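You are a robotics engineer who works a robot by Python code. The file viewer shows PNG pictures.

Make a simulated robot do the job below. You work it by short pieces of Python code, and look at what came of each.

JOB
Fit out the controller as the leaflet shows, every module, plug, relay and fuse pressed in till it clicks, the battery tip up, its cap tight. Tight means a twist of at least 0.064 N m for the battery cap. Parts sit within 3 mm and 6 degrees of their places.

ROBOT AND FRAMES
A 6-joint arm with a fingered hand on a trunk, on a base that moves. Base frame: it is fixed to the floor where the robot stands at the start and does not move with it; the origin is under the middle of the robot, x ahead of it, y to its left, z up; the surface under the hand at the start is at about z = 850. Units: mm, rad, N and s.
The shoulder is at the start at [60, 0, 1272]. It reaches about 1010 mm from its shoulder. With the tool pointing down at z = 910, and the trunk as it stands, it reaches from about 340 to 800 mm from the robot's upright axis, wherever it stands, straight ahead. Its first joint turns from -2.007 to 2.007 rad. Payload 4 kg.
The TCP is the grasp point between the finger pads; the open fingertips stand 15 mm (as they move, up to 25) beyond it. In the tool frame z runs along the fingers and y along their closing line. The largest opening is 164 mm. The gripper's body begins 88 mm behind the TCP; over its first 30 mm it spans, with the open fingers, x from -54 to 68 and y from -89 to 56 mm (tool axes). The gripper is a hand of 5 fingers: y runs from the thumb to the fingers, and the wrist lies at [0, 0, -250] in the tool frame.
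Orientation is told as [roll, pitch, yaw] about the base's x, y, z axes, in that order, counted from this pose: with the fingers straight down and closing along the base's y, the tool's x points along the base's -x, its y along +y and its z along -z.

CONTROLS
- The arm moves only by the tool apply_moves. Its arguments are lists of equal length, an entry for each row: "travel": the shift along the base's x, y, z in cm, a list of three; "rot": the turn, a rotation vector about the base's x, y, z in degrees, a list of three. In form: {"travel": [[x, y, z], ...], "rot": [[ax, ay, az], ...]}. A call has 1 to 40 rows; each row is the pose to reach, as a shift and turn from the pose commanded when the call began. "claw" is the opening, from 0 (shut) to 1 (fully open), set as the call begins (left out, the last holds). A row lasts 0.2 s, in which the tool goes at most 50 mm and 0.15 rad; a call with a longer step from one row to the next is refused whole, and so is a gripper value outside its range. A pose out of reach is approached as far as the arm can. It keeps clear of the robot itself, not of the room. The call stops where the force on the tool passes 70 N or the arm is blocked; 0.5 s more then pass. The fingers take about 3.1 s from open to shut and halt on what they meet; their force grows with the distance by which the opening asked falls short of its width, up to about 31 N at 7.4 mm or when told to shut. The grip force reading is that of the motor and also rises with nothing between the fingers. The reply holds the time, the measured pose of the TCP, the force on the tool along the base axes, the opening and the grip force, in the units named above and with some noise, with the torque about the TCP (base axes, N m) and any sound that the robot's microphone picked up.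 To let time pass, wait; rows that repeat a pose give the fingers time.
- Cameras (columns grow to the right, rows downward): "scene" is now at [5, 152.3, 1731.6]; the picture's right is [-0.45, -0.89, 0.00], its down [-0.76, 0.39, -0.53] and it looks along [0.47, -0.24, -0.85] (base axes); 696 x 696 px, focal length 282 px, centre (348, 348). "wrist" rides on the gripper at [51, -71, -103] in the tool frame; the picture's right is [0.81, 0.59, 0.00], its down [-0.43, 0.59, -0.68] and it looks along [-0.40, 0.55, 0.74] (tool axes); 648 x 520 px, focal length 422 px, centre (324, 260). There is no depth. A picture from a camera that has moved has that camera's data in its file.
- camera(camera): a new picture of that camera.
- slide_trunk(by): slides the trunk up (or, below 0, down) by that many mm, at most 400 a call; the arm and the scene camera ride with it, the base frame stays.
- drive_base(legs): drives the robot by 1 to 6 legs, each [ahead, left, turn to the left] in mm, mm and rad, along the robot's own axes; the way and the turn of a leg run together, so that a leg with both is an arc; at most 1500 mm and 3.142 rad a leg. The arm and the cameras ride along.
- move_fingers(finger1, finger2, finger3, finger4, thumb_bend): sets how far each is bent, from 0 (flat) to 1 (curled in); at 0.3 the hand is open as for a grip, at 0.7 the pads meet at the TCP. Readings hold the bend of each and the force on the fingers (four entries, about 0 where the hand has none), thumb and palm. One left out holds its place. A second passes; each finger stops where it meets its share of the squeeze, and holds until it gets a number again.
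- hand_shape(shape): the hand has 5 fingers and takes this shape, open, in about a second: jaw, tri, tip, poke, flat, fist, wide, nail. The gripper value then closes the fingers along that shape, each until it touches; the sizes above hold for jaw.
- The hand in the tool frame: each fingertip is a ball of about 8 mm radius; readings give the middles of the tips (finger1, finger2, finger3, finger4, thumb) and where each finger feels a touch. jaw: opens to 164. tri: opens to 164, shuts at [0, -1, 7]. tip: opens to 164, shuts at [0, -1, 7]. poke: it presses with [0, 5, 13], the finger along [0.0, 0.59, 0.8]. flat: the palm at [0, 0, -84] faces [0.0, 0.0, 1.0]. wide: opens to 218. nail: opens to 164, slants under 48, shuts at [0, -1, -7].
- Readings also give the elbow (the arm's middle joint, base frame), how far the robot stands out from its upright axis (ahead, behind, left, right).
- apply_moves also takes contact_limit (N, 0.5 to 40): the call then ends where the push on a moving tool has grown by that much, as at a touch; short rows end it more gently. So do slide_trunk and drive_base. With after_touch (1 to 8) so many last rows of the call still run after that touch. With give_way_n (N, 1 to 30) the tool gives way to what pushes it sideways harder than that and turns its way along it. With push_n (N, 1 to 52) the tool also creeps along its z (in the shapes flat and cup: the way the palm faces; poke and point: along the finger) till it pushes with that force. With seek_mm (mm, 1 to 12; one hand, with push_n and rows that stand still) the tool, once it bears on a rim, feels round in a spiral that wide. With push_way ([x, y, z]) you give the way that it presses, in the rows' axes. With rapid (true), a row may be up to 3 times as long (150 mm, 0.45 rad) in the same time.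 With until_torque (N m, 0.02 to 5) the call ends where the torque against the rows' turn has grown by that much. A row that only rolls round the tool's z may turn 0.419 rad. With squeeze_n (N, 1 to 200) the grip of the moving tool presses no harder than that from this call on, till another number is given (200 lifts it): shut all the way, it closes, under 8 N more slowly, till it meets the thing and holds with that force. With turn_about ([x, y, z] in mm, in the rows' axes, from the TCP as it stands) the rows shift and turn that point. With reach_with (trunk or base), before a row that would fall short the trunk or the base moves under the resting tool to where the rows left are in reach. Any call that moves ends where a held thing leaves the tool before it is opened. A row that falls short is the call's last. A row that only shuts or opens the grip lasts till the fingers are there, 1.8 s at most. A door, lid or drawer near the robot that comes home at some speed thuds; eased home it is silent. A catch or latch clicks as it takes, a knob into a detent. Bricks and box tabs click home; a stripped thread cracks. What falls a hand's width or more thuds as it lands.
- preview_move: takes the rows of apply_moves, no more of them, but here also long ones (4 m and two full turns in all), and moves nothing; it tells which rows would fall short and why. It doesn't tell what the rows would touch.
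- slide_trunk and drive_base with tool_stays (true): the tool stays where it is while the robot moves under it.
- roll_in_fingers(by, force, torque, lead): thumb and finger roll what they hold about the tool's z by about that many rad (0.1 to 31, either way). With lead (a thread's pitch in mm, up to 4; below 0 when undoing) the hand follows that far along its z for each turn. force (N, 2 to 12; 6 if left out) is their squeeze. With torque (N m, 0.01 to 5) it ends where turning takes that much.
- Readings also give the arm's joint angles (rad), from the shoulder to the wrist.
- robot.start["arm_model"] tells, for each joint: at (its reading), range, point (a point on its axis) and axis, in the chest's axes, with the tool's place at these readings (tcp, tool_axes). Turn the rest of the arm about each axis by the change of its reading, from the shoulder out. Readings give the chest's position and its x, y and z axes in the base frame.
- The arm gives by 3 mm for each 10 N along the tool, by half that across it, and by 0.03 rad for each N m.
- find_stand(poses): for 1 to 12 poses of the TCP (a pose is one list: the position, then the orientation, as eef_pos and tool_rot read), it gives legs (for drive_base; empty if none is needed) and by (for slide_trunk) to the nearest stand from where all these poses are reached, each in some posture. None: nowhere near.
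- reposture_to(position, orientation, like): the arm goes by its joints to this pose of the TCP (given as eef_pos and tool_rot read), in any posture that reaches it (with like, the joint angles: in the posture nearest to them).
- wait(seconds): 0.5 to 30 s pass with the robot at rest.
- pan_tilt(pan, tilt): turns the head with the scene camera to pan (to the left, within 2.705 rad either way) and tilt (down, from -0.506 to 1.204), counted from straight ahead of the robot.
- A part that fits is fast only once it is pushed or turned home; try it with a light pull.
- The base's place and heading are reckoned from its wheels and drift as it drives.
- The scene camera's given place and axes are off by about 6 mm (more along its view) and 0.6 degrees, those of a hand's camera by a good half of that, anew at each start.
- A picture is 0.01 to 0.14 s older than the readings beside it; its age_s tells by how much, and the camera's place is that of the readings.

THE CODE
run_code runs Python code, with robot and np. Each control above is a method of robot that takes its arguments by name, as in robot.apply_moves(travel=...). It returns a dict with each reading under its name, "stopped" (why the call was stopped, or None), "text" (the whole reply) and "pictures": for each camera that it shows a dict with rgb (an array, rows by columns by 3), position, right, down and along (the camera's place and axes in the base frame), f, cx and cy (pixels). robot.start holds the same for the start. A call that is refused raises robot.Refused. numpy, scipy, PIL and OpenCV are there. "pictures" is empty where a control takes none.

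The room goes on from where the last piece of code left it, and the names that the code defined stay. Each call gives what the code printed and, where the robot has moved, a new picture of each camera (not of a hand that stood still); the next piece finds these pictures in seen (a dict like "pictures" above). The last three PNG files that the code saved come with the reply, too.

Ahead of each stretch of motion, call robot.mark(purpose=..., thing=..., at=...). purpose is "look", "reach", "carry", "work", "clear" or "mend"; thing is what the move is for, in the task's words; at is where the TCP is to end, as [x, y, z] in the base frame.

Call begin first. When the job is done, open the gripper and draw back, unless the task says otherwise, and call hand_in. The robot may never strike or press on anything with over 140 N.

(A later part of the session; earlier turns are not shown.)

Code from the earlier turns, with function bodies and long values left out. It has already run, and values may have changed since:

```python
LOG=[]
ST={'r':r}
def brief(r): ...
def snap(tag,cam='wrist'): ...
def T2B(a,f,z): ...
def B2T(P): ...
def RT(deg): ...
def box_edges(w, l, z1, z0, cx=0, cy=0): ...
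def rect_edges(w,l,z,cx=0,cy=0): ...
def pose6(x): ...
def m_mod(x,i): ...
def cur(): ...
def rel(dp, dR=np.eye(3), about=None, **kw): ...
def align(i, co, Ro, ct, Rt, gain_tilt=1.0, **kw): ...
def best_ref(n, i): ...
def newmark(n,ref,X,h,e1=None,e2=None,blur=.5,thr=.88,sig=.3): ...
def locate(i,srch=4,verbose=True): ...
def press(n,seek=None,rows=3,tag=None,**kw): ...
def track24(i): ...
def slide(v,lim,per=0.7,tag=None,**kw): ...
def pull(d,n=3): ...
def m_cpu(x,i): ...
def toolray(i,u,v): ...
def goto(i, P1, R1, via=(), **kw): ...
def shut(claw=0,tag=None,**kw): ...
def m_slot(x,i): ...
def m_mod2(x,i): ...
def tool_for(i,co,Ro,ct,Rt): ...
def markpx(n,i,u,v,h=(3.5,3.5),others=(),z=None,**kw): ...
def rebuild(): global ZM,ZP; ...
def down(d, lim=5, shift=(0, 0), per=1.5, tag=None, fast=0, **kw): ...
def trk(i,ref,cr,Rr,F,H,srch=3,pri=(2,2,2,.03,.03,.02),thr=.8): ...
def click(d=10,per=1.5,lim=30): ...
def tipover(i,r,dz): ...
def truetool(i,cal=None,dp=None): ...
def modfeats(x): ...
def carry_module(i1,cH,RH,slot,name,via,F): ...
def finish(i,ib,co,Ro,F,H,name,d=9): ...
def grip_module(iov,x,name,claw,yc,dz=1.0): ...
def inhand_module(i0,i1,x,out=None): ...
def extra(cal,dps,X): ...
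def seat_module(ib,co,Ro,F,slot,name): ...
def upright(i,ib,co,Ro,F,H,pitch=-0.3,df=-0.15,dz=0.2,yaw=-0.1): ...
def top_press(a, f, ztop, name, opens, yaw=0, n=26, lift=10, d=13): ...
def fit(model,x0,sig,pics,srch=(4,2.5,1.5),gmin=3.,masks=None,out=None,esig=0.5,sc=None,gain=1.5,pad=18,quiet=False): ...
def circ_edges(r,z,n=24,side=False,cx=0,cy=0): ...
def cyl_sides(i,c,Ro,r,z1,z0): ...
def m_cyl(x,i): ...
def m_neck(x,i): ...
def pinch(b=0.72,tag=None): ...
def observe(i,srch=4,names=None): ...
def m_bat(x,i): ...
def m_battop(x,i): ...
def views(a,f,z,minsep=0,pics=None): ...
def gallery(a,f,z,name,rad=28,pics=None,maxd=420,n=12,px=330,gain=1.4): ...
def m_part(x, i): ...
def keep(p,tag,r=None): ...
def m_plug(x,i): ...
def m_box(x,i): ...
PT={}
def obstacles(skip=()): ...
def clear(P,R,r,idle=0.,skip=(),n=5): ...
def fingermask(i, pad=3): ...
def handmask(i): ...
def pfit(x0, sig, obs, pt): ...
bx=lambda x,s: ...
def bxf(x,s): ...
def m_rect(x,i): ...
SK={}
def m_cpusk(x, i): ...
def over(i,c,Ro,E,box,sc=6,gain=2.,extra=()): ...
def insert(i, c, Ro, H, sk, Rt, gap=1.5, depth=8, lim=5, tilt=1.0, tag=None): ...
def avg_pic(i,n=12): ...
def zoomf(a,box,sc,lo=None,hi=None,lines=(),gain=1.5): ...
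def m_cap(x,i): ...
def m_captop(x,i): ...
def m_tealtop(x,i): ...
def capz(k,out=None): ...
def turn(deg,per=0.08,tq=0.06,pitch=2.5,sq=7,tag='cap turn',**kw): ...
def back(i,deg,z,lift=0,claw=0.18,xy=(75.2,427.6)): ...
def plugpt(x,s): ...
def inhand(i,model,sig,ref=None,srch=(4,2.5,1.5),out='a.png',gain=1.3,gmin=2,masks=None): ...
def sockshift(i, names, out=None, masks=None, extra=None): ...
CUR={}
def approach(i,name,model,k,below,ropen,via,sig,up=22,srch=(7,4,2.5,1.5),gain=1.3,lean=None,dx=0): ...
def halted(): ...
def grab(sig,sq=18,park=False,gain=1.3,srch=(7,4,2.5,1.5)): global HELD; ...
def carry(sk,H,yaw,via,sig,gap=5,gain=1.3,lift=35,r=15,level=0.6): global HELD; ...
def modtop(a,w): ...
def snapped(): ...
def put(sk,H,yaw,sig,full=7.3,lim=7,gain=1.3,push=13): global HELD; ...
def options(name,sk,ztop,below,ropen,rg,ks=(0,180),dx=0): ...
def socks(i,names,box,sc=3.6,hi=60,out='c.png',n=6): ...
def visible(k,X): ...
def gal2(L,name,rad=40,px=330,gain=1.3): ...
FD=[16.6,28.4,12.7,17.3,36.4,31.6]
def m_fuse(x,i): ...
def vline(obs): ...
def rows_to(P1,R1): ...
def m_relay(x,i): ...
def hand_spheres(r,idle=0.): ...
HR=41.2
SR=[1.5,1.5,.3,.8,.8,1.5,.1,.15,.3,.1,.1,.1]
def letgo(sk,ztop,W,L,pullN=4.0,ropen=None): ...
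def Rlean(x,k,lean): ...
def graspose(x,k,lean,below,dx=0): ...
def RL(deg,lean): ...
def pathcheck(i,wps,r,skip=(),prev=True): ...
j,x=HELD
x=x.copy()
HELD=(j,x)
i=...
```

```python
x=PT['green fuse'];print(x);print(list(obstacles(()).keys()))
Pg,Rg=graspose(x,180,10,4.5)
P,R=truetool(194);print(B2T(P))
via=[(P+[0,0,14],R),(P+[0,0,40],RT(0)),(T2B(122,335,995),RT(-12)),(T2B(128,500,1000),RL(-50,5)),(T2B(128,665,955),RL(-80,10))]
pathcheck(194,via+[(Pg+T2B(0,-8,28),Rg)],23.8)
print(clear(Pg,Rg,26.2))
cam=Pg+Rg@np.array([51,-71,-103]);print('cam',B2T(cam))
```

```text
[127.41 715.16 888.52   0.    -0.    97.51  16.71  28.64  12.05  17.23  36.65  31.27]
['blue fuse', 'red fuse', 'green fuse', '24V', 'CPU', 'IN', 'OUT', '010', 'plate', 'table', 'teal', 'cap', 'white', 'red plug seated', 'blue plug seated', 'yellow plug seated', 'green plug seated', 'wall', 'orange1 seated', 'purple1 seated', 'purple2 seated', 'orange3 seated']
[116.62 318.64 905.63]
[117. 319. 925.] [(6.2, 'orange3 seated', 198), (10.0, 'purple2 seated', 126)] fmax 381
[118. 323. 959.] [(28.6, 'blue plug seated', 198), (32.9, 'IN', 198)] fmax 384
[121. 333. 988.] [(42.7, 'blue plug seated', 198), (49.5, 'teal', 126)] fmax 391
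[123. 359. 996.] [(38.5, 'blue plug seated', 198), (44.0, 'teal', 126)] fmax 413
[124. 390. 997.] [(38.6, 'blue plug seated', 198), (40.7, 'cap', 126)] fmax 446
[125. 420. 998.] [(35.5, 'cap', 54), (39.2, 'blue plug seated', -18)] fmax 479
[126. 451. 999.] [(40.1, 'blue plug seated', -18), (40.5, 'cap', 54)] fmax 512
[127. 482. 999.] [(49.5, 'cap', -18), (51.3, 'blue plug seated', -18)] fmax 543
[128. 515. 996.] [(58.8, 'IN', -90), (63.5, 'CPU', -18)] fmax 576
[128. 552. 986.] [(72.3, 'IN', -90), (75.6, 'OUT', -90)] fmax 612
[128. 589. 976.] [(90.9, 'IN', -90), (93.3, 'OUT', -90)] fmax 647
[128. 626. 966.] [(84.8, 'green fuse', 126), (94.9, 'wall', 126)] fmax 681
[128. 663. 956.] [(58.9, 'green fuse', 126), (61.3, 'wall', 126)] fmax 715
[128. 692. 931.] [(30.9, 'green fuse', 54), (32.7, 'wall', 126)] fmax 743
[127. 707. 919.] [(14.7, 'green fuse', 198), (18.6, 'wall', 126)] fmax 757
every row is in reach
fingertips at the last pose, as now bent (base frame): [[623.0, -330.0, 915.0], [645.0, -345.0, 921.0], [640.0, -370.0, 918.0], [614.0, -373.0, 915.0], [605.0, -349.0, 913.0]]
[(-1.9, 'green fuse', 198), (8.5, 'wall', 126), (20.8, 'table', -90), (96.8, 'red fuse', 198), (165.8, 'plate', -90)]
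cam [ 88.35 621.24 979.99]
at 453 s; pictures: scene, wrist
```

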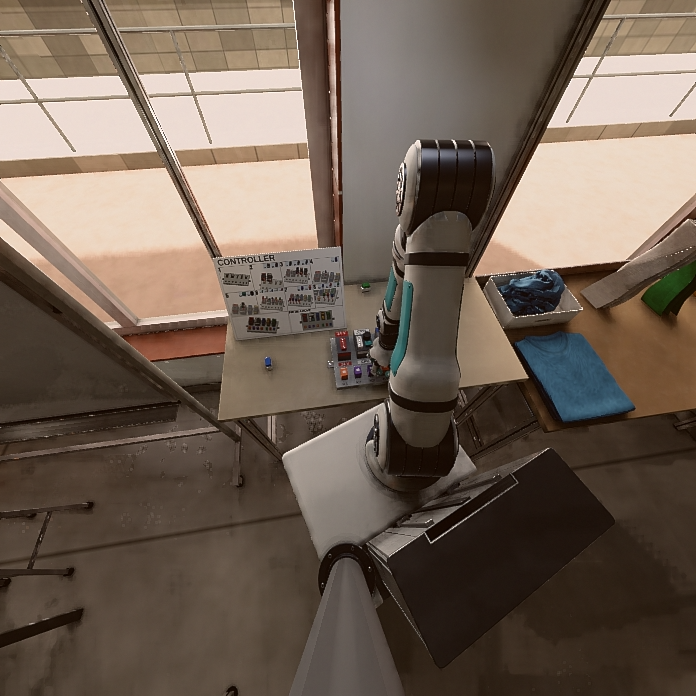

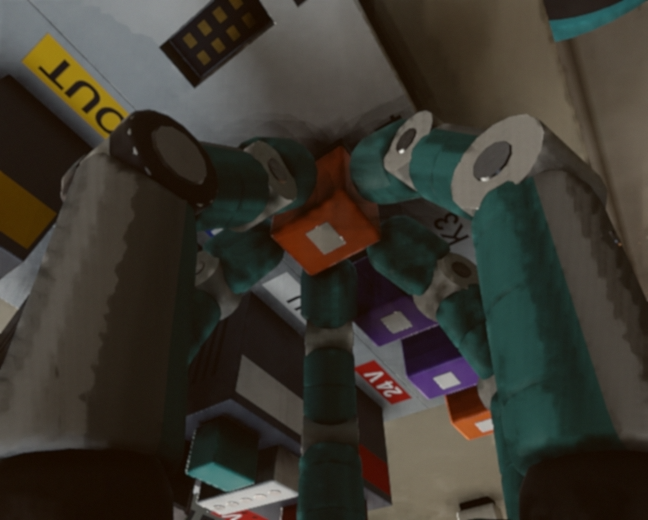

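```python
robot.mark(purpose='reach',thing='green fuse',at=[float(v) for v in Pg])
i=goto(194,Pg+T2B(0,-7,28),Rg,via=via,tag='green fuse over')
locate(i)
SFT=[2,2,.2,.01,.01,3,.2,.2,.3,.2,.2,.3]
xx=fit(m_fuse,x,SFT,[i],srch=(9,6,4,2.5,1.5),gmin=2,out='a.png',gain=1.8)
print(B2T(truetool(i)[0]))
```

```text
t: 456.2 | eef_pos: [625.1, -353.2, 921.5] | tool_rot: [0.168, 0.005, -1.777] | contact_force: [-0.2, -0.1, 0.7] | ft_torque: [-0.01, -0.04, -0.01] | grip_width: 31.9 | grasp_force: 0.1 | bend: [0.62, 0.62, 0.62, 0.62, 0.62] | finger forces: [0.0, 0.0, 0.0, 0.0, 0.0, 0.0] | fingertips: [[22.0, -8.2, 5.8], [14.3, 18.8, 5.6], [-14.5, 18.3, 7.1], [-22.3, -6.9, 7.0], [0.8, -23.7, 6.5]] | joints allow a turn about the tool's z of: [3.316, -2.618]
pic 195 green fuse over
located 195 no marks
fit [127.59 716.15 888.58   0.    -0.    97.3   16.89  28.7   12.2   17.17  36.76  31.1 ] sd [0.12 0.18 0.19 0.01 0.01 0.42] n 102 in 0.82
[126.4  706.6  921.64]
at 456 s; pictures: scene, wrist, a.png
```

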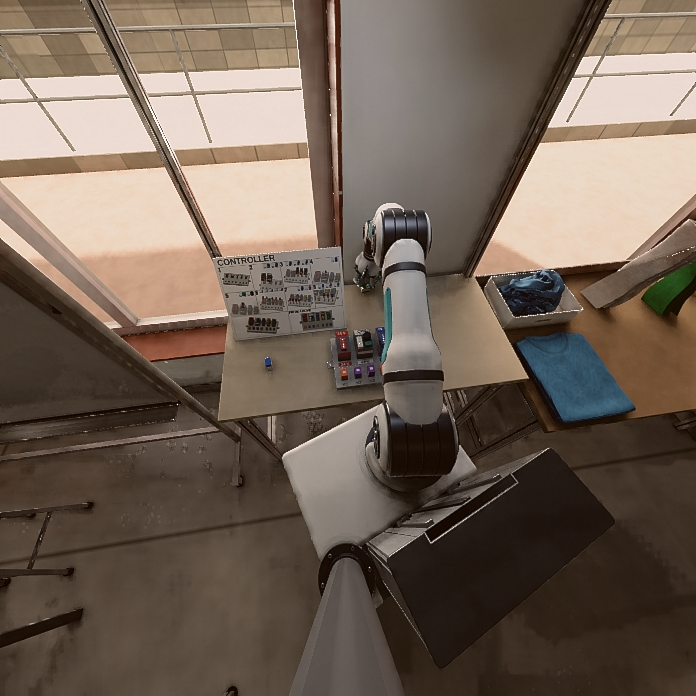

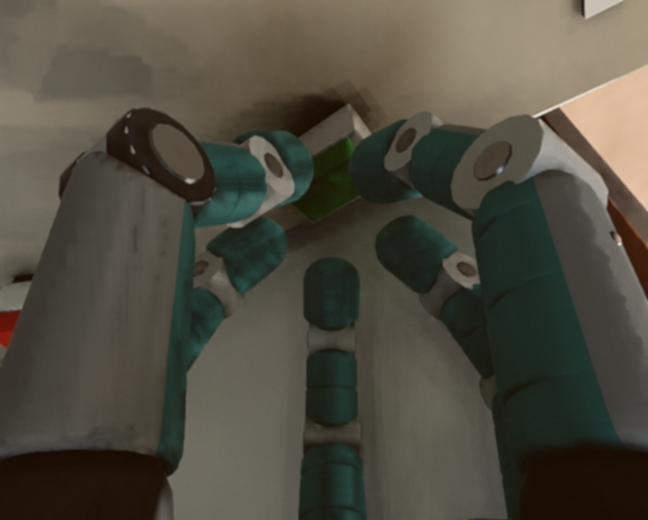

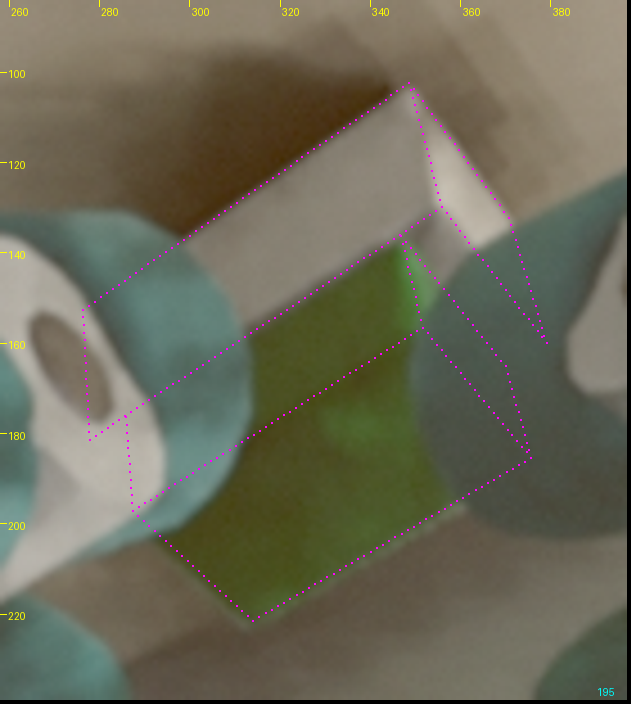

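```python
xg=xx.copy()
Pg,Rg=graspose(xg,180,10,4.2)
CUR.clear();CUR.update(name='green fuse',model=m_fuse,k=180,below=4.2,x=xg,i=195,ropen=26.2,dx=0,snap=False)
i=goto(195,Pg,Rg,via=[(Pg+[0,0,16],Rg)],tag='green fuse down',step=5,contact_limit=3,claw=2*(26.4-8)/164)
locate(i);print(halted())
x0=fit(m_fuse,xg,[2,2,.05,.01,.01,2,.2,.2,.3,.2,.2,.3],[i],srch=(7,4,2.5,1.5),gmin=2,out='a.png',gain=1.8)
x1=fit(m_fuse,[*xg[:6],*FD],[2,2,2,.01,.01,2,.05,.05,.1,.05,.05,.1],[i],srch=(7,4,2.5,1.5),gmin=2)
P,R=truetool(i);print(B2T(P),(graspose(x0,180,10,4.2)[0]-P)@R,(graspose(x1,180,10,4.2)[0]-P)@R)
```

```text
t: 458.9 | eef_pos: [633.7, -358.8, 891.8] | tool_rot: [0.176, 0.002, -1.776] | contact_force: [0.2, 0.7, -0.1] | ft_torque: [0.01, -0.01, 0.0] | grip_width: 37.3 | grasp_force: 0.0 | bend: [0.61, 0.61, 0.61, 0.61, 0.61] | finger forces: [0.1, 0.1, 0.0, 0.1, 0.1, 0.0] | fingertips: [[25.2, -7.6, 5.5], [15.1, 20.5, 6.4], [-16.4, 20.9, 6.9], [-24.6, -8.4, 7.6], [0.2, -25.8, 5.6]] | joints allow a turn about the tool's z of: [3.316, -2.618]
pic 196 green fuse down
located 196 no marks
False
fit [127.67 716.53 888.6    0.    -0.    96.47  16.9   28.99  13.31  17.59  36.74  31.15] sd [0.07 0.1  0.05 0.01 0.01 0.27] n 157 in 0.83
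fit [127.08 715.08 890.63  -0.    -0.    95.83  16.61  28.42  12.7   17.29  36.4   31.55] sd [0.09 0.21 0.24 0.01 0.01 0.27] n 137 in 0.82
[128.58 717.43 891.8 ] [ 1.02 -1.04  0.36] [ 1.8  -2.04 -1.88]
at 459 s; pictures: scene, wrist, a.png
```

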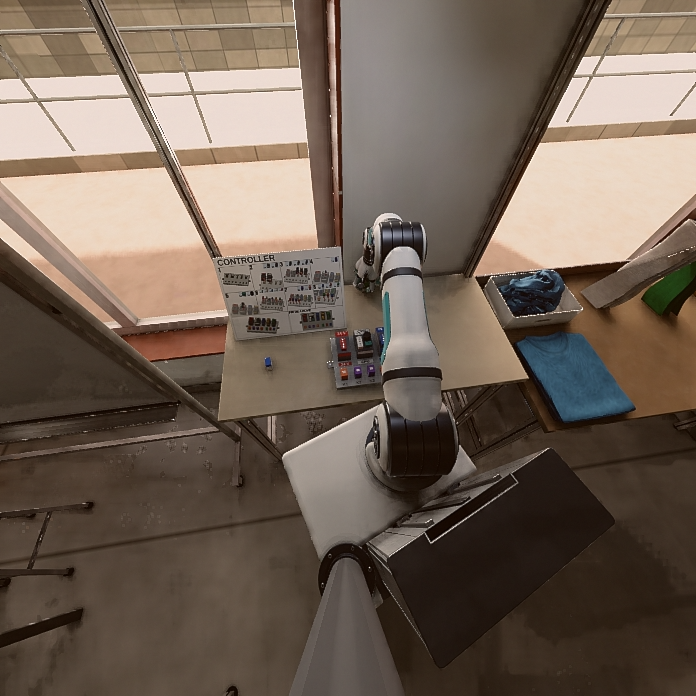

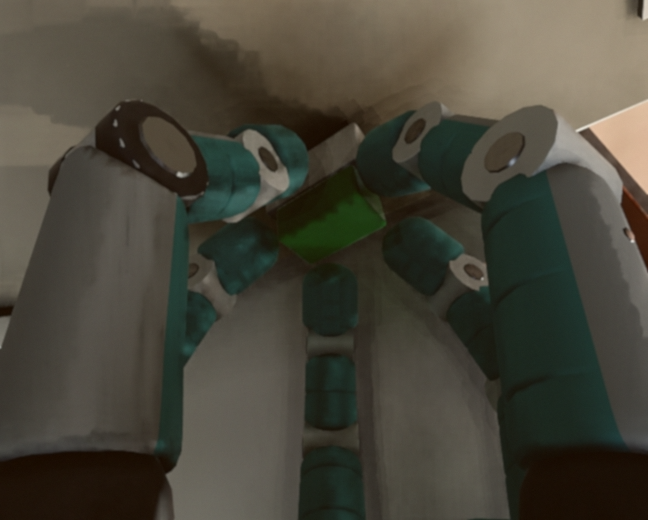

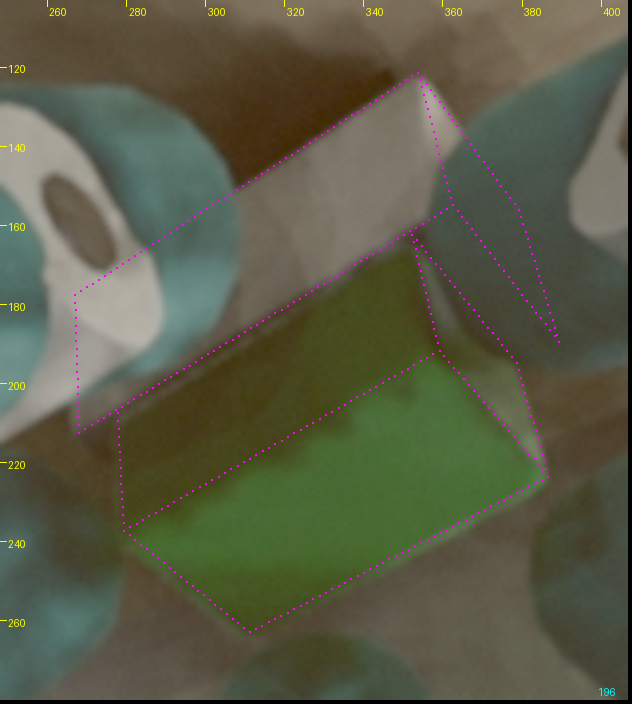

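```python
shut(0,squeeze_n=20)
j=snap('green fuse held');LOG[j]['dp']=LOG[196]['dp']
P,R=truetool(j)
xa=x0.copy();xa[6:]=[16.75,28.7,12.9,17.4,36.6,31.3];xa[4]=-7
SLF=[2,2,.8,4,5,2.5,.1,.1,.2,.1,.1,.2]
xx=fit(m_fuse,xa,SLF,[j],srch=(9,7,4,3,2,1.5,1.5),gmin=1.5,out='a.png',gain=2);c,Ro=pose6(xx)
print('in tool',(c-P)@R, 'axis in tool',Ro[:,2]@R,'x axis',Ro[:,0]@R);HELD=(j,xx)
```

```text
t: 460.2 | eef_pos: [633.8, -358.7, 891.4] | tool_rot: [0.174, 0.002, -1.782] | contact_force: [0.1, -0.3, 0.4] | mean force: [-0.05, 0.09, 0.73] | ft_torque: [0.02, 0.01, 0.0] | grip_width: 21.0 | grasp_force: 19.6 | bend: [0.62, 0.69, 0.68, 0.63, 0.65] | finger forces: [12.9, 10.2, 10.0, 14.2, 12.4, 0.0] | fingertips: [[23.0, -5.9, 6.1], [6.8, 10.3, 4.0], [-7.2, 11.4, 5.3], [-21.9, -5.4, 6.7], [-0.4, -17.3, 6.7]] | touch: [[18.9, -8.9, 14.3], [6.4, 6.3, 4.5], [-4.9, 6.3, 5.4], [-18.0, -8.0, 15.1], [0.3, -11.9, 5.3]] | joints allow a turn about the tool's z of: [3.316, -2.618]
pic 197 green fuse held
fit [129.05 714.01 889.43   1.41 -11.86  98.16  16.77  28.71  12.84  17.4   36.62  31.33] sd [0.12 0.3  0.31 0.29 0.28 0.29] n 132 in 0.80
in tool [ 0.56 -3.48  0.25] axis in tool [-0.03 -0.03 -1.  ] x axis [ 0.02  1.   -0.03]
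at 460 s; pictures: scene, wrist, a.png
```

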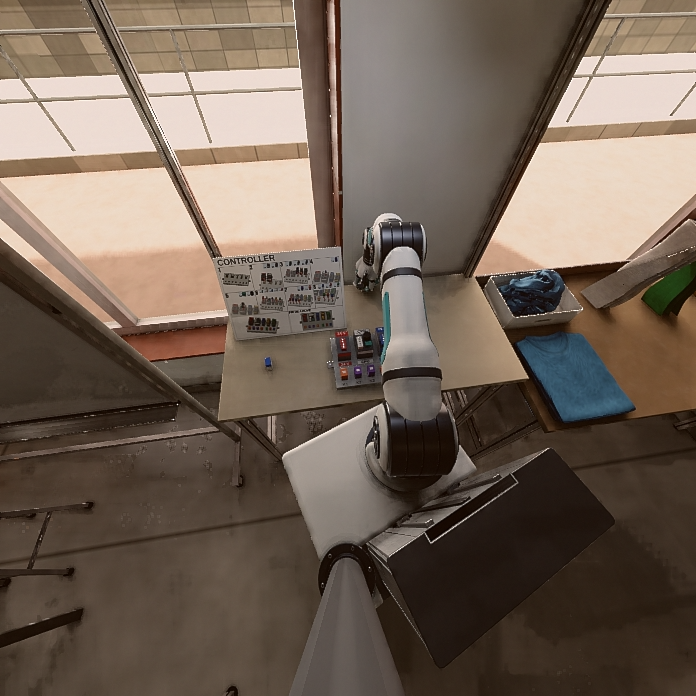

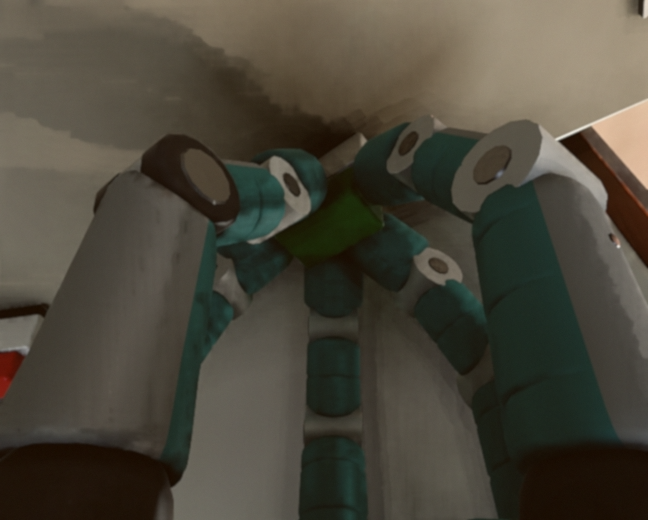

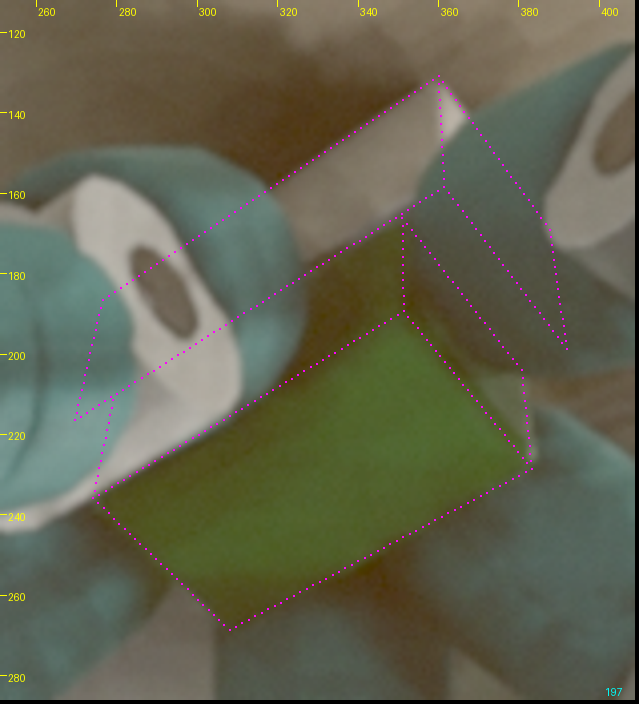

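```python
HF=38.3;SF=[1.5,1.5,.8,1.5,1.5,1.5,.1,.1,.2,.1,.1,.2]
via=[(T2B(132,680,962),RL(-78,9)),(T2B(152,520,1008),RL(-48,5)),(T2B(172,350,1005),RT(-8)),(T2B(176.6,320,962),RT(0))]
i=carry(SK['F1'],HF,180,via,SF,level=1,lift=30,r=17)
socks(i,('F1','F2'),(270,60,420,240),sc=4.3,hi=170)
```

```text
clear seated [(8.9, 'orange3 seated', 54), (10.2, 'OUT', 198), (13.3, 'yellow plug seated', 198), (14.5, 'plate', 54)]
t: 464.4 | eef_pos: [244.5, -268.4, 915.4] | tool_rot: [-0.026, -0.025, -0.353] | contact_force: [-0.4, -0.8, 0.8] | ft_torque: [0.01, 0.0, -0.04] | grip_width: 20.4 | grasp_force: 19.9 | bend: [0.62, 0.68, 0.68, 0.63, 0.65] | finger forces: [22.0, 9.5, 11.0, 22.7, 21.5, 0.0] | fingertips: [[22.6, -6.8, 6.8], [7.7, 10.4, 4.6], [-8.2, 11.0, 5.4], [-20.8, -5.7, 6.7], [-0.6, -17.2, 6.3]] | touch: [[19.0, -10.0, 15.8], [6.9, 5.7, 4.5], [-6.2, 6.2, 5.0], [-17.9, -9.0, 15.1], [0.3, -12.9, 6.0]] | joints allow a turn about the tool's z of: [4.887, -1.222]
pic 198 green fuse over
located 198 marks 7 plate 7 med 0.17 max 1.01 [-0.3  -0.37  0.24] [-0.34  2.63  0.28]
rigid [ 175.57  319.04  916.71    0.02   -0.46 -179.79] 
fit   [ 175.95  319.5   916.73    0.54    1.   -179.71]
foot [176.62 319.14 878.43] socket [176.59 319.49 871.58]
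at 464 s; pictures: scene, wrist, b.png, c.png
```

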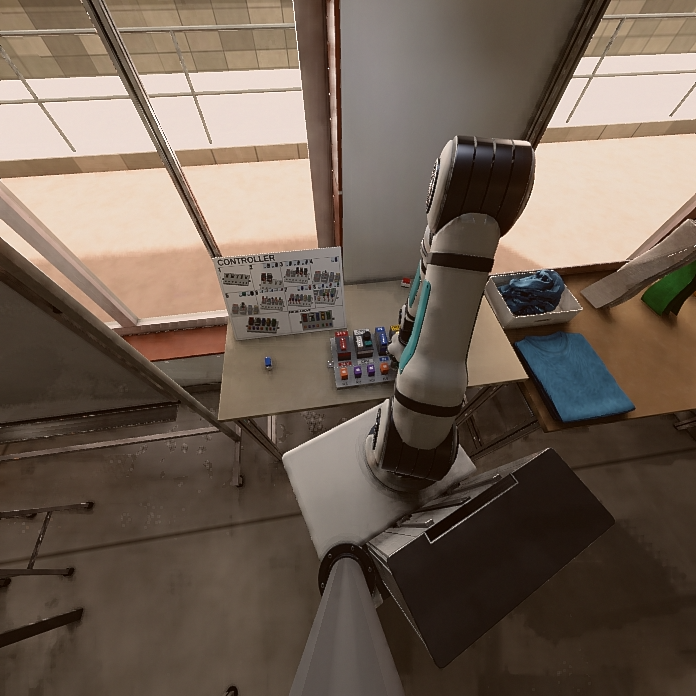

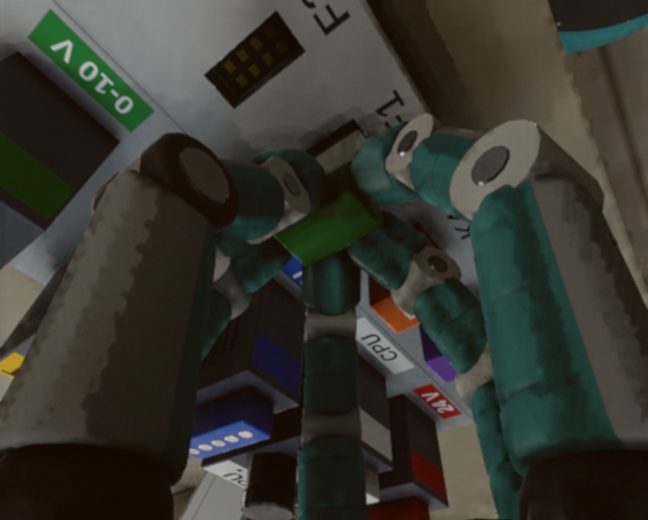

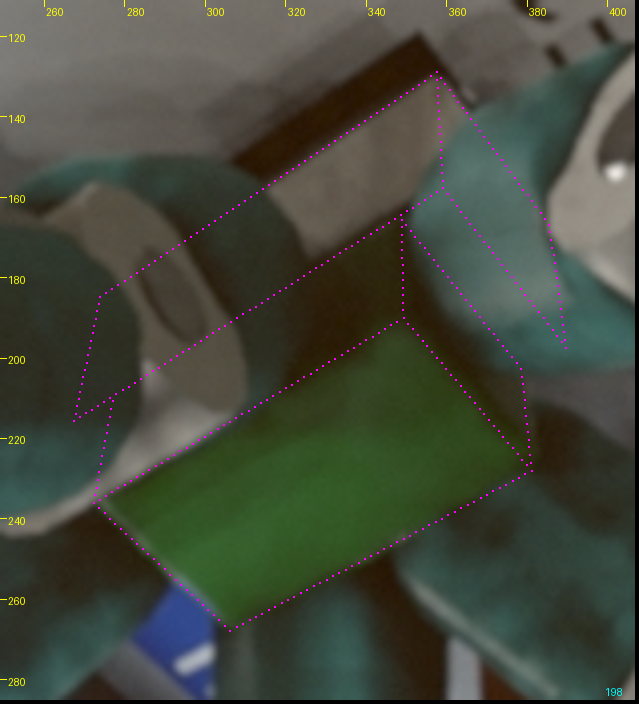

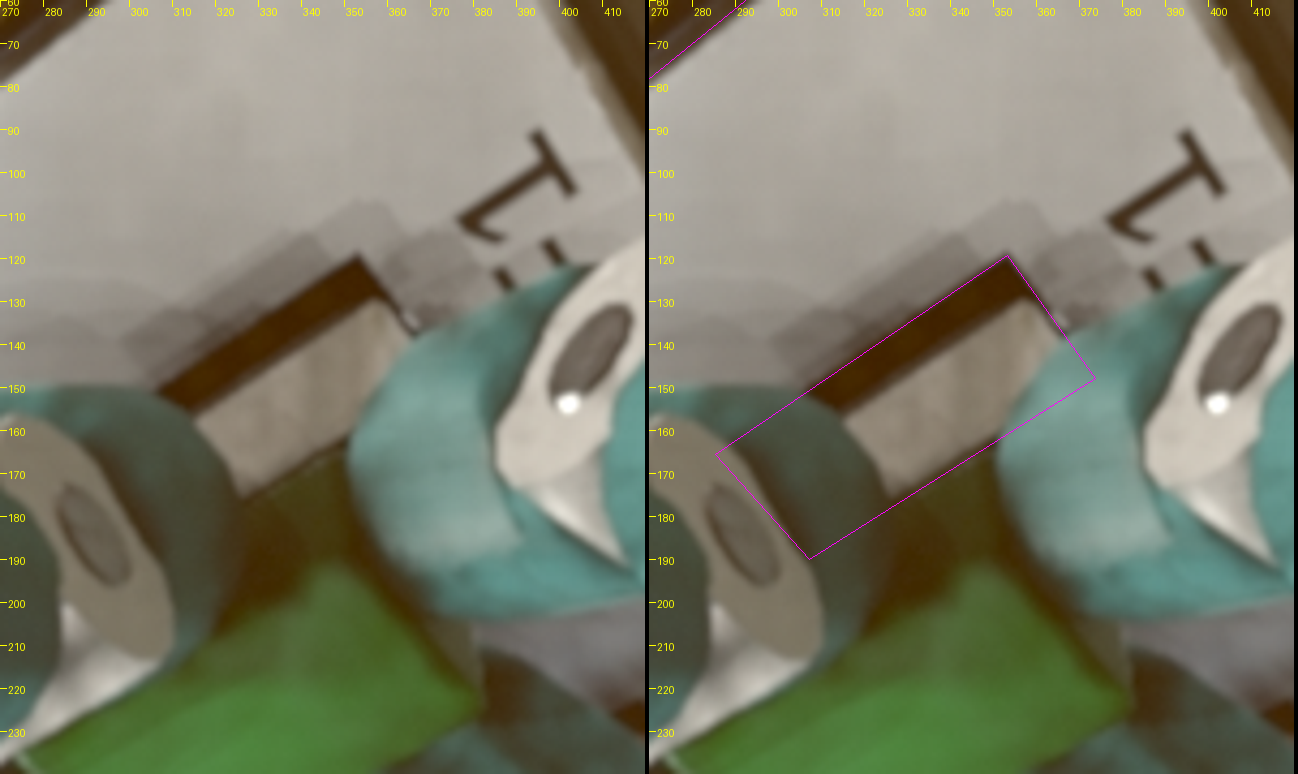

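```python
j,x=HELD;x=x.copy();x[3:5]*=0.7;HELD=(j,x)
i=put(SK['F1'][:3]+np.array([0,0,.1]),HF,179.9,SF,full=10,lim=18)
print(CUR['snap'])
if CUR['snap']: i=letgo(SK['F1'],903.5,17.3,36.5,pullN=5.0,ropen=25.5)
```

```text
shift [ 0.64  0.02 -5.2 ] rot [ 0.38  0.7  -0.38]
t: 466.6 | eef_pos: [245.3, -270.2, 910.9] | tool_rot: [-0.018, -0.044, -0.359] | contact_force: [0.7, -0.6, 1.9] | ft_torque: [-0.02, -0.04, 0.01] | grip_width: 20.4 | grasp_force: 20.1 | bend: [0.62, 0.69, 0.69, 0.63, 0.65] | finger forces: [18.3, 16.7, 16.9, 21.9, 19.5, 0.1] | fingertips: [[23.8, -5.8, 7.2], [5.3, 11.2, 4.4], [-6.2, 11.4, 3.9], [-20.8, -5.7, 6.7], [-0.6, -17.2, 6.3]] | touch: [[19.8, -9.3, 15.1], [5.6, 5.9, 6.0], [-5.7, 5.6, 6.8], [-17.3, -7.6, 15.1], [-0.3, -12.7, 6.2]] | joints allow a turn about the tool's z of: [4.887, -1.047] | stopped in row 8: the force on the tool changed by as much as was asked; the commanded pose now lies on the row's line, as far along as the tool got
pic 199 green fuse in
located 199 marks 8 plate 8 med 0.27 max 4.42 [-0.68 -0.04 -0.07] [ 0.62  1.22 -0.58]
foot if rigid [178.69 320.61 873.39] depth -1.7
rigid [178.49 320.23 911.68  -0.57   0.28 179.77] 
fit   [178.43 319.19 911.62  -2.57  -1.66 178.95]
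foot [177.35 320.93 873.37] socket [176.59 319.49 871.68] snap False
False
at 467 s; pictures: scene, wrist, b.png
```

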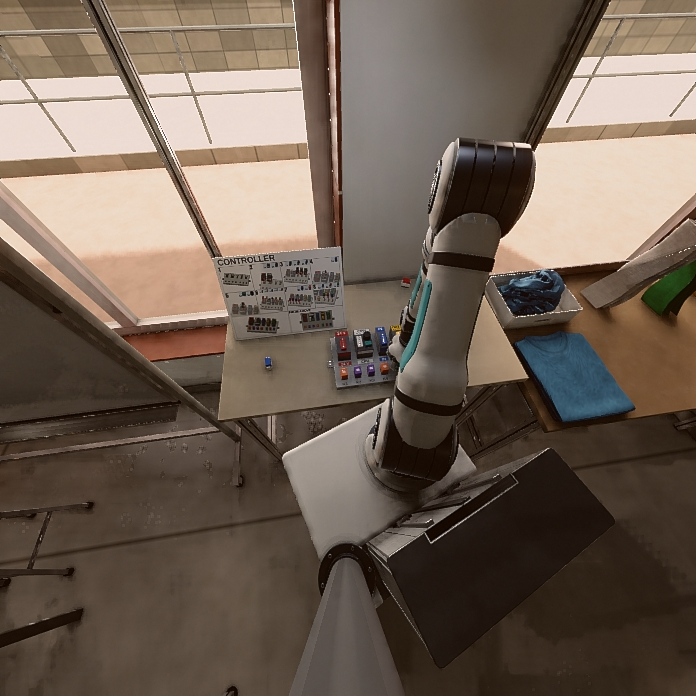

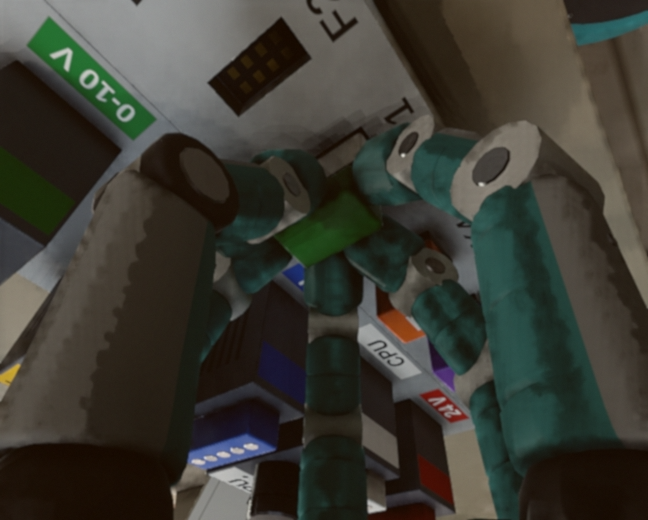

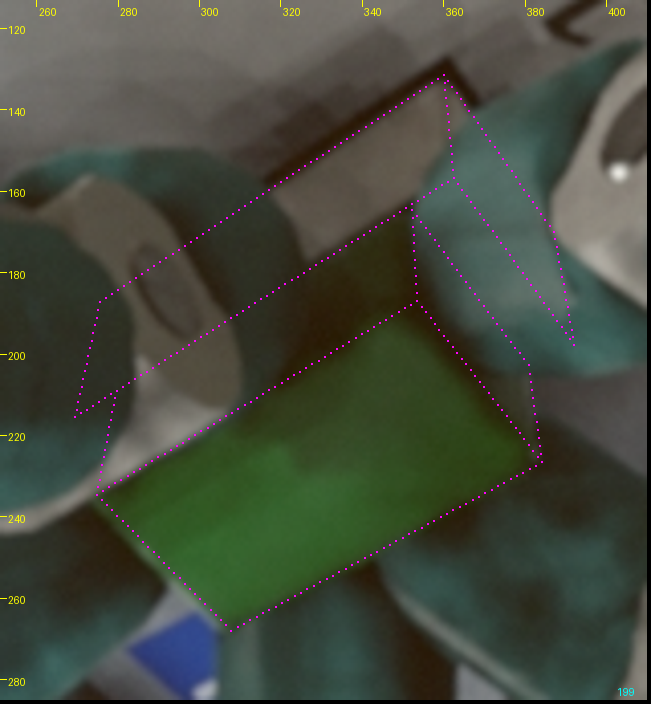

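```python
print(ST['r']['text'][-400:])
i=199
socks(i,('F1','F2'),(290,90,400,200),sc=6,hi=150)
P,R=truetool(i)
for zt in (910.2,911.0,911.6):
    x0=[177.5,320.5,zt,-0.5,0,179.8,16.9,28.9,12.9,17.5,36.8,31.3]
    x=fit(m_fuse,x0,[1.5,1.5,.01,1.5,1.5,1.5,.25,.3,.3,.25,.3,.3],[i],srch=(4,3,2,1.5,1.5),gmin=1.2,out='a.png' if zt==910.2 else None,gain=2)
    c,Ro=pose6(x);print('foot',B2T(c-Ro[:,2]*HF),'in tool',(c-P)@R)
sockshift(i,['F2'])
print(B2T(P),B2T(truetool(198)[0]))
```

```text
.0, 190.0]
robot x, y, heading: [-81.2, -47.9, -0.002]
stands out: [380.0, 345.0, 316.0, 316.0]
chest position: [-78.9, -50.2, 1271.7]
chest axes: [[1.0, -0.0001, -0.0007], [0.0001, 1.0, 0.0001], [0.0007, -0.0001, 1.0]]
head pan, tilt: [-0.471, 1.018]
stopped in row 8: the force on the tool changed by as much as was asked; the commanded pose now lies on the row's line, as far along as the tool got
fit [177.51 320.84 910.2   -0.88  -1.01 179.6   16.77  28.73  12.99  17.5   36.82  31.13] sd [0.05 0.08 0.01 0.47 0.37 0.34] n 122 in 0.90
foot [176.83 321.43 871.91] in tool [-0.41 -2.83  1.74]
fit [178.02 320.67 911.    -0.87  -1.35 179.61  16.6   29.01  13.18  17.53  36.85  31.1 ] sd [0.05 0.08 0.01 0.43 0.37 0.3 ] n 137 in 0.82
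foot [177.12 321.26 872.71] in tool [-0.3  -3.36  0.94]
fit [178.41 320.41 911.6   -0.74  -1.66 179.79  16.49  28.96  13.23  17.56  36.83  31.09] sd [0.05 0.07 0.01 0.44 0.37 0.3 ] n 138 in 0.84
foot [177.3  320.91 873.32] in tool [-0.07 -3.76  0.34]
socket shift [ 0.41 -0.45  0.08]
[174.64 320.42 911.87] [172.09 319.65 916.88]
at 467 s; pictures: c.png, a.png
```

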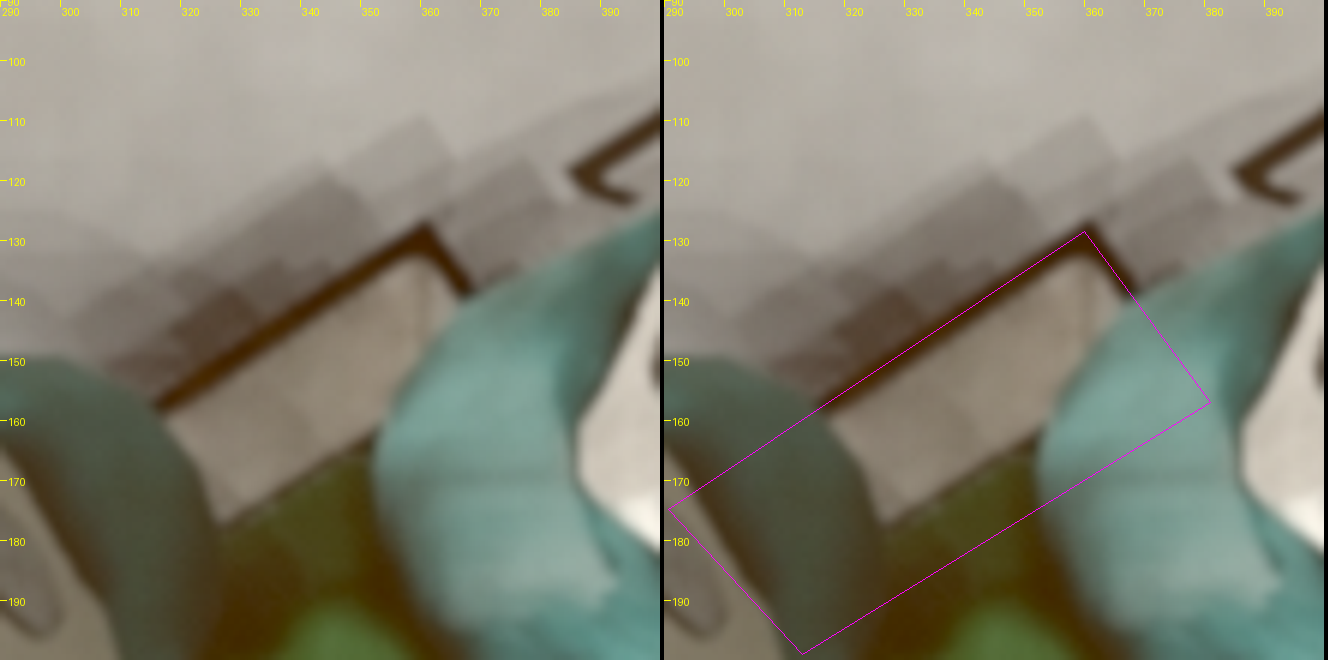

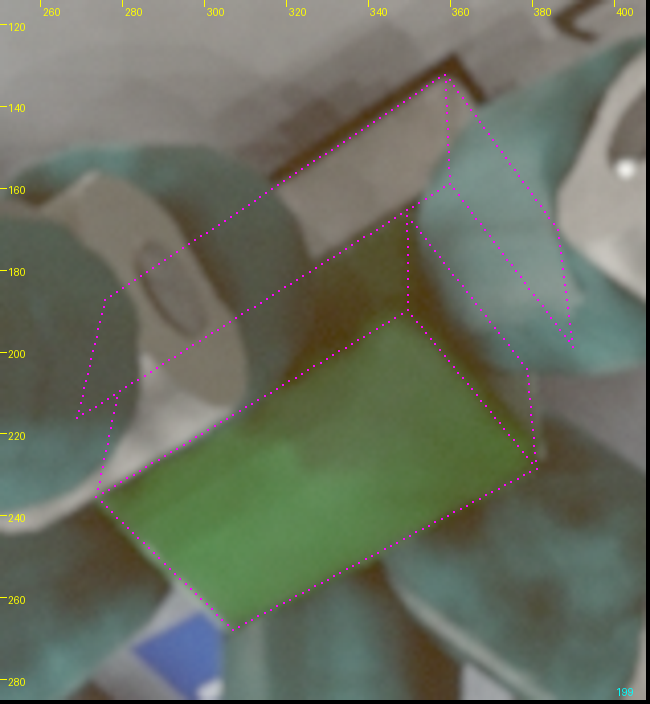

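```python
def reseat(da,df,depth=10.5,lim=16,up=0.6,tag=None):
    sh=T2B(da,df,0);tr=[list(sh*.5+[0,0,up]),list(sh+[0,0,up]),list(sh+[0,0,up*.3])]
    m=int(np.ceil(depth/1.5))
    for k in range(1,m+1): tr.append(list(sh-[0,0,depth*k/m]))
    r=robot.apply_moves(travel=(np.array(tr)/10).tolist(),rot=[[0,0,0]]*len(tr),contact_limit=lim);ST['r']=r;brief(r)
    CUR['snap']=snapped();j=snap(tag or CUR['name']+' in');locate(j);return j
P,R=truetool(199)
robot.mark(purpose='mend',thing='green fuse',at=[float(v) for v in np.array(ST['r']['eef_pos'])+T2B(0,-2.2,-7.5)])
x=fit(m_fuse,[177.5,320.8,910.4,-0.8,-1,179.6,16.8,28.8,13,17.5,36.8,31.15],[1.5,1.5,.01,1.5,1.5,1.5,.1,.1,.1,.1,.1,.1],[199],srch=(2,1.5),gmin=1.2,quiet=True);HELD=(199,x)
i=reseat(-0.2,-2.2)
xx=inhand(i,m_fuse,SF,out='b.png',gain=2,gmin=1.2);c,Ro=pose6(xx);print('foot',B2T(c-Ro[:,2]*HF),CUR['snap'])
```

```text
t: 468.9 | eef_pos: [243.2, -269.7, 904.1] | tool_rot: [-0.023, -0.035, -0.361] | contact_force: [-0.5, -1.8, 12.9] | ft_torque: [-0.12, 0.17, 0.02] | grip_width: 20.5 | grasp_force: 20.0 | bend: [0.62, 0.69, 0.69, 0.63, 0.65] | finger forces: [22.1, 15.9, 16.0, 23.7, 22.3, 0.0] | fingertips: [[23.8, -5.8, 7.2], [7.0, 9.6, 4.0], [-7.3, 10.3, 3.2], [-20.8, -5.7, 6.7], [0.1, -16.3, 7.1]] | touch: [[20.5, -9.7, 15.3], [5.5, 6.4, 4.6], [-6.6, 6.3, 5.7], [-18.0, -8.6, 15.3], [-0.1, -13.2, 6.0]] | joints allow a turn about the tool's z of: [4.887, -1.222] | heard: snap
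pic 200 green fuse in
located 200 marks 8 plate 8 med 0.32 max 0.80 [ 0.15 -0.51  0.56] [0.1  0.23 1.35]
rigid [176.94 318.81 903.15  -0.05  -0.92 179.91] 
fit   [177.1  318.98 902.96   0.2   -1.3  180.4 ]
foot [176.23 318.84 864.67] True
at 469 s; pictures: scene, wrist, b.png
```

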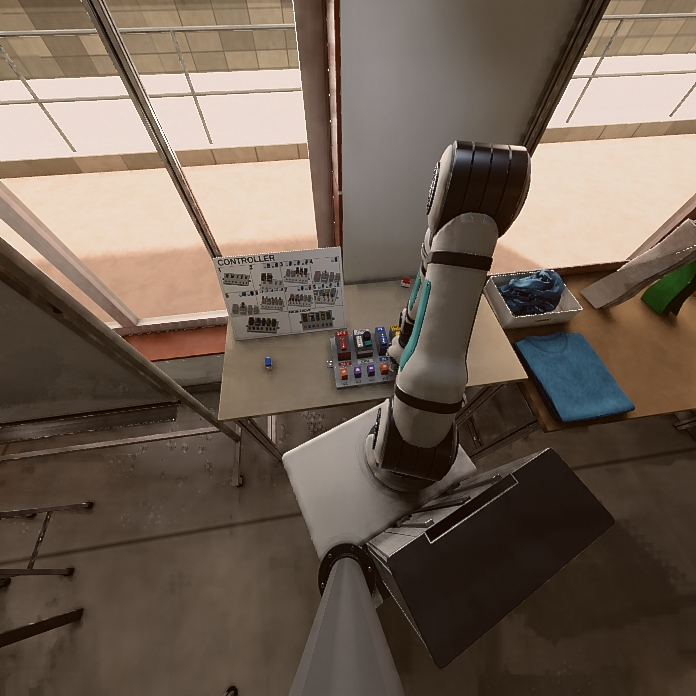

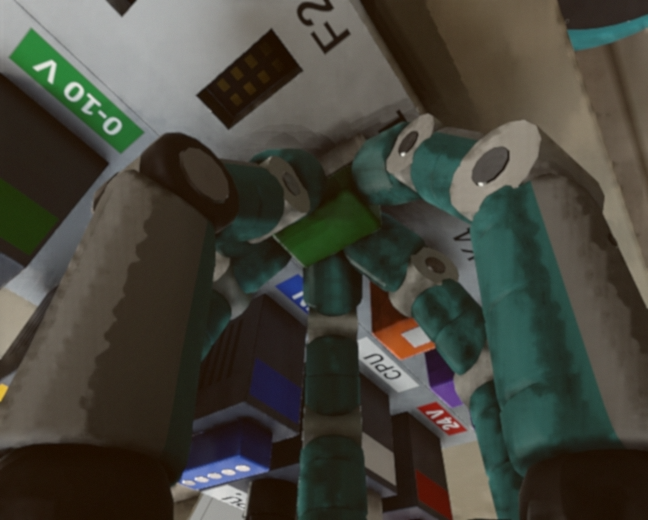

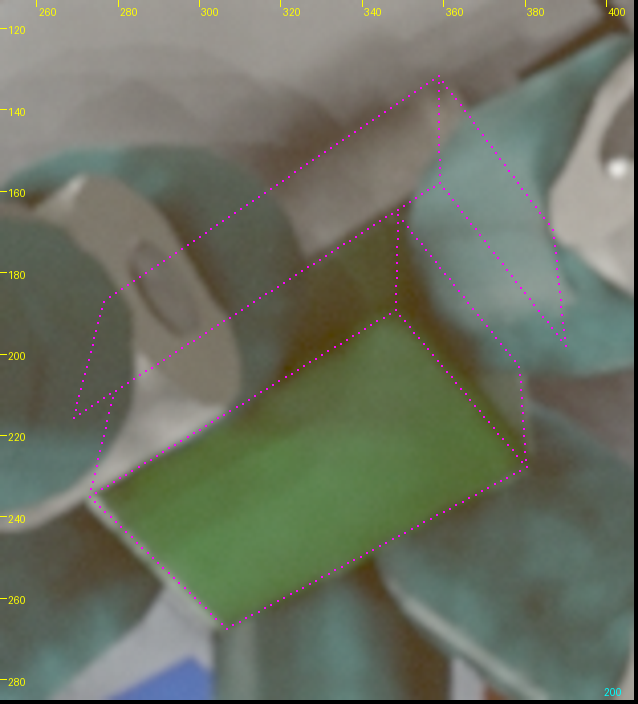

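```python
robot.mark(purpose='work',thing='green fuse',at=[float(v) for v in ST['r']['eef_pos']])
i=letgo(SK['F1'],903.2,17.3,36.5,pullN=4.0,ropen=25.3)
if i is not None:
    x=PT['red fuse'];print(x)
    Pg,Rg=graspose(x,180,14,4.0)
    P,R=truetool(i);print(B2T(P))
    via=[(P+[0,0,14],R),(P+[0,0,42],RT(0)),(T2B(186,338,992),RT(-14)),(T2B(240,505,998),RL(-64,7)),(T2B(292,668,955),RL(-108,14))]
    pathcheck(i,via+[(Pg+T2B(-3,-10,28),Rg)],25.3)
    for ln in (13,14,16): print(ln,clear(*graspose(x,180,ln,4.0),25.6))
```

```text
t: 470.0 | eef_pos: [242.7, -269.4, 905.4] | tool_rot: [-0.017, -0.034, -0.359] | contact_force: [0.0, -1.5, -8.9] | mean force: [0.39, -1.24, -9.57] | ft_torque: [0.01, -0.01, -0.02] | grip_width: 20.4 | grasp_force: 20.1 | bend: [0.62, 0.69, 0.69, 0.63, 0.65] | finger forces: [17.8, 15.1, 14.7, 19.8, 21.6, 0.0] | fingertips: [[23.8, -5.8, 7.2], [7.0, 9.6, 4.0], [-7.3, 10.3, 3.2], [-20.8, -5.7, 6.7], [0.1, -16.3, 7.1]] | touch: [[19.9, -10.1, 14.9], [6.1, 6.6, 4.7], [-6.1, 6.6, 5.2], [-18.8, -8.9, 15.2], [-0.1, -13.2, 6.4]] | joints allow a turn about the tool's z of: [4.887, -1.222]
HOLDS [0.39, -1.24, -9.57]
t: 472.4 | eef_pos: [242.5, -269.2, 905.8] | tool_rot: [-0.017, -0.034, -0.359] | contact_force: [-0.3, -0.5, -0.1] | mean force: [0.02, -0.05, -0.39] | ft_torque: [0.0, -0.03, 0.0] | grip_width: 36.5 | grasp_force: 0.0 | bend: [0.61, 0.62, 0.62, 0.62, 0.61] | finger forces: [0.1, 0.0, 0.0, 0.0, 0.1, 0.0] | fingertips: [[24.7, -8.6, 6.7], [14.6, 21.1, 7.1], [-14.8, 20.5, 6.4], [-24.4, -7.7, 6.3], [0.1, -26.1, 6.0]] | joints allow a turn about the tool's z of: [4.887, -1.222]
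pic 201 green fuse released
located 201 marks 8 plate 8 med 0.82 max 5.97 [-0.01  0.22  0.8 ] [-0.29  3.48 -1.28]
seated [176.3  318.84 902.86  -0.48   0.47  -0.84]
[302.09 719.11 888.08   0.    -0.    66.47  17.01  28.76  12.59  17.24  36.88  31.36]
[173.11 318.27 905.14]
[173. 318. 924.] [(6.6, 'green fuse seated', -18), (13.9, 'OUT', 198)] fmax 380
[176. 322. 956.] [(26.4, 'yellow plug seated', 198), (30.3, 'OUT', 198)] fmax 384
[182. 332. 979.] [(35.3, 'yellow plug seated', 198), (42.3, 'OUT', 198)] fmax 391
[189. 348. 992.] [(39.0, 'yellow plug seated', 126), (50.7, 'OUT', 198)] fmax 403
[197. 371. 993.] [(35.8, 'yellow plug seated', 126), (42.5, 'green plug seated', 198)] fmax 428
[204. 394. 994.] [(36.7, 'yellow plug seated', 54), (37.8, 'green plug seated', -90)] fmax 454
[212. 418. 995.] [(36.4, 'green plug seated', -90), (36.7, 'yellow plug seated', -18)] fmax 479
[219. 441. 996.] [(36.2, 'green plug seated', -90), (38.4, 'yellow plug seated', -18)] fmax 503
[227. 464. 997.] [(39.6, 'green plug seated', -90), (43.1, 'yellow plug seated', -18)] fmax 527
[234. 488. 997.] [(51.2, 'green plug seated', -90), (52.3, '010', -90)] fmax 549
[242. 512. 996.] [(55.2, '010', -90), (61.6, 'OUT', -18)] fmax 571
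[250. 537. 989.] [(61.9, '010', -90), (73.6, 'OUT', -18)] fmax 594
[259. 563. 983.] [(71.4, '010', -90), (90.0, 'green plug seated', -90)] fmax 616
[267. 589. 976.] [(84.2, '010', -90), (104.2, 'OUT', -90)] fmax 638
[275. 615. 969.] [(97.4, '010', -90), (98.3, 'table', -90)] fmax 663
[283. 641. 962.] [(77.5, 'red fuse', 126), (84.6, 'wall', 54)] fmax 691
[292. 667. 955.] [(56.9, 'wall', 54), (60.6, 'red fuse', 126)] fmax 719
[296. 694. 931.] [(27.7, 'wall', 54), (33.0, 'red fuse', -18)] fmax 748
[299. 709. 919.] [(13.0, 'wall', 54), (15.6, 'red fuse', -18)] fmax 763
every row is in reach
fingertips at the last pose, as now bent (base frame): [[582.0, -493.0, 913.0], [596.0, -519.0, 920.0], [575.0, -540.0, 921.0], [549.0, -529.0, 914.0], [552.0, -499.0, 909.0]]
13 [(-2.6, 'red fuse', -18), (1.7, 'wall', 54), (19.7, 'table', -90), (172.5, 'plate', -90), (179.8, '010', -90)]
14 [(-2.6, 'red fuse', -18), (2.6, 'wall', 54), (19.3, 'table', -90), (171.7, 'plate', -90), (178.9, '010', -90)]
16 [(-2.6, 'red fuse', -18), (4.4, 'wall', 54), (18.5, 'table', -90), (170.2, 'plate', -90), (177.2, '010', -90)]
at 472 s; pictures: scene, wrist, c.png
```

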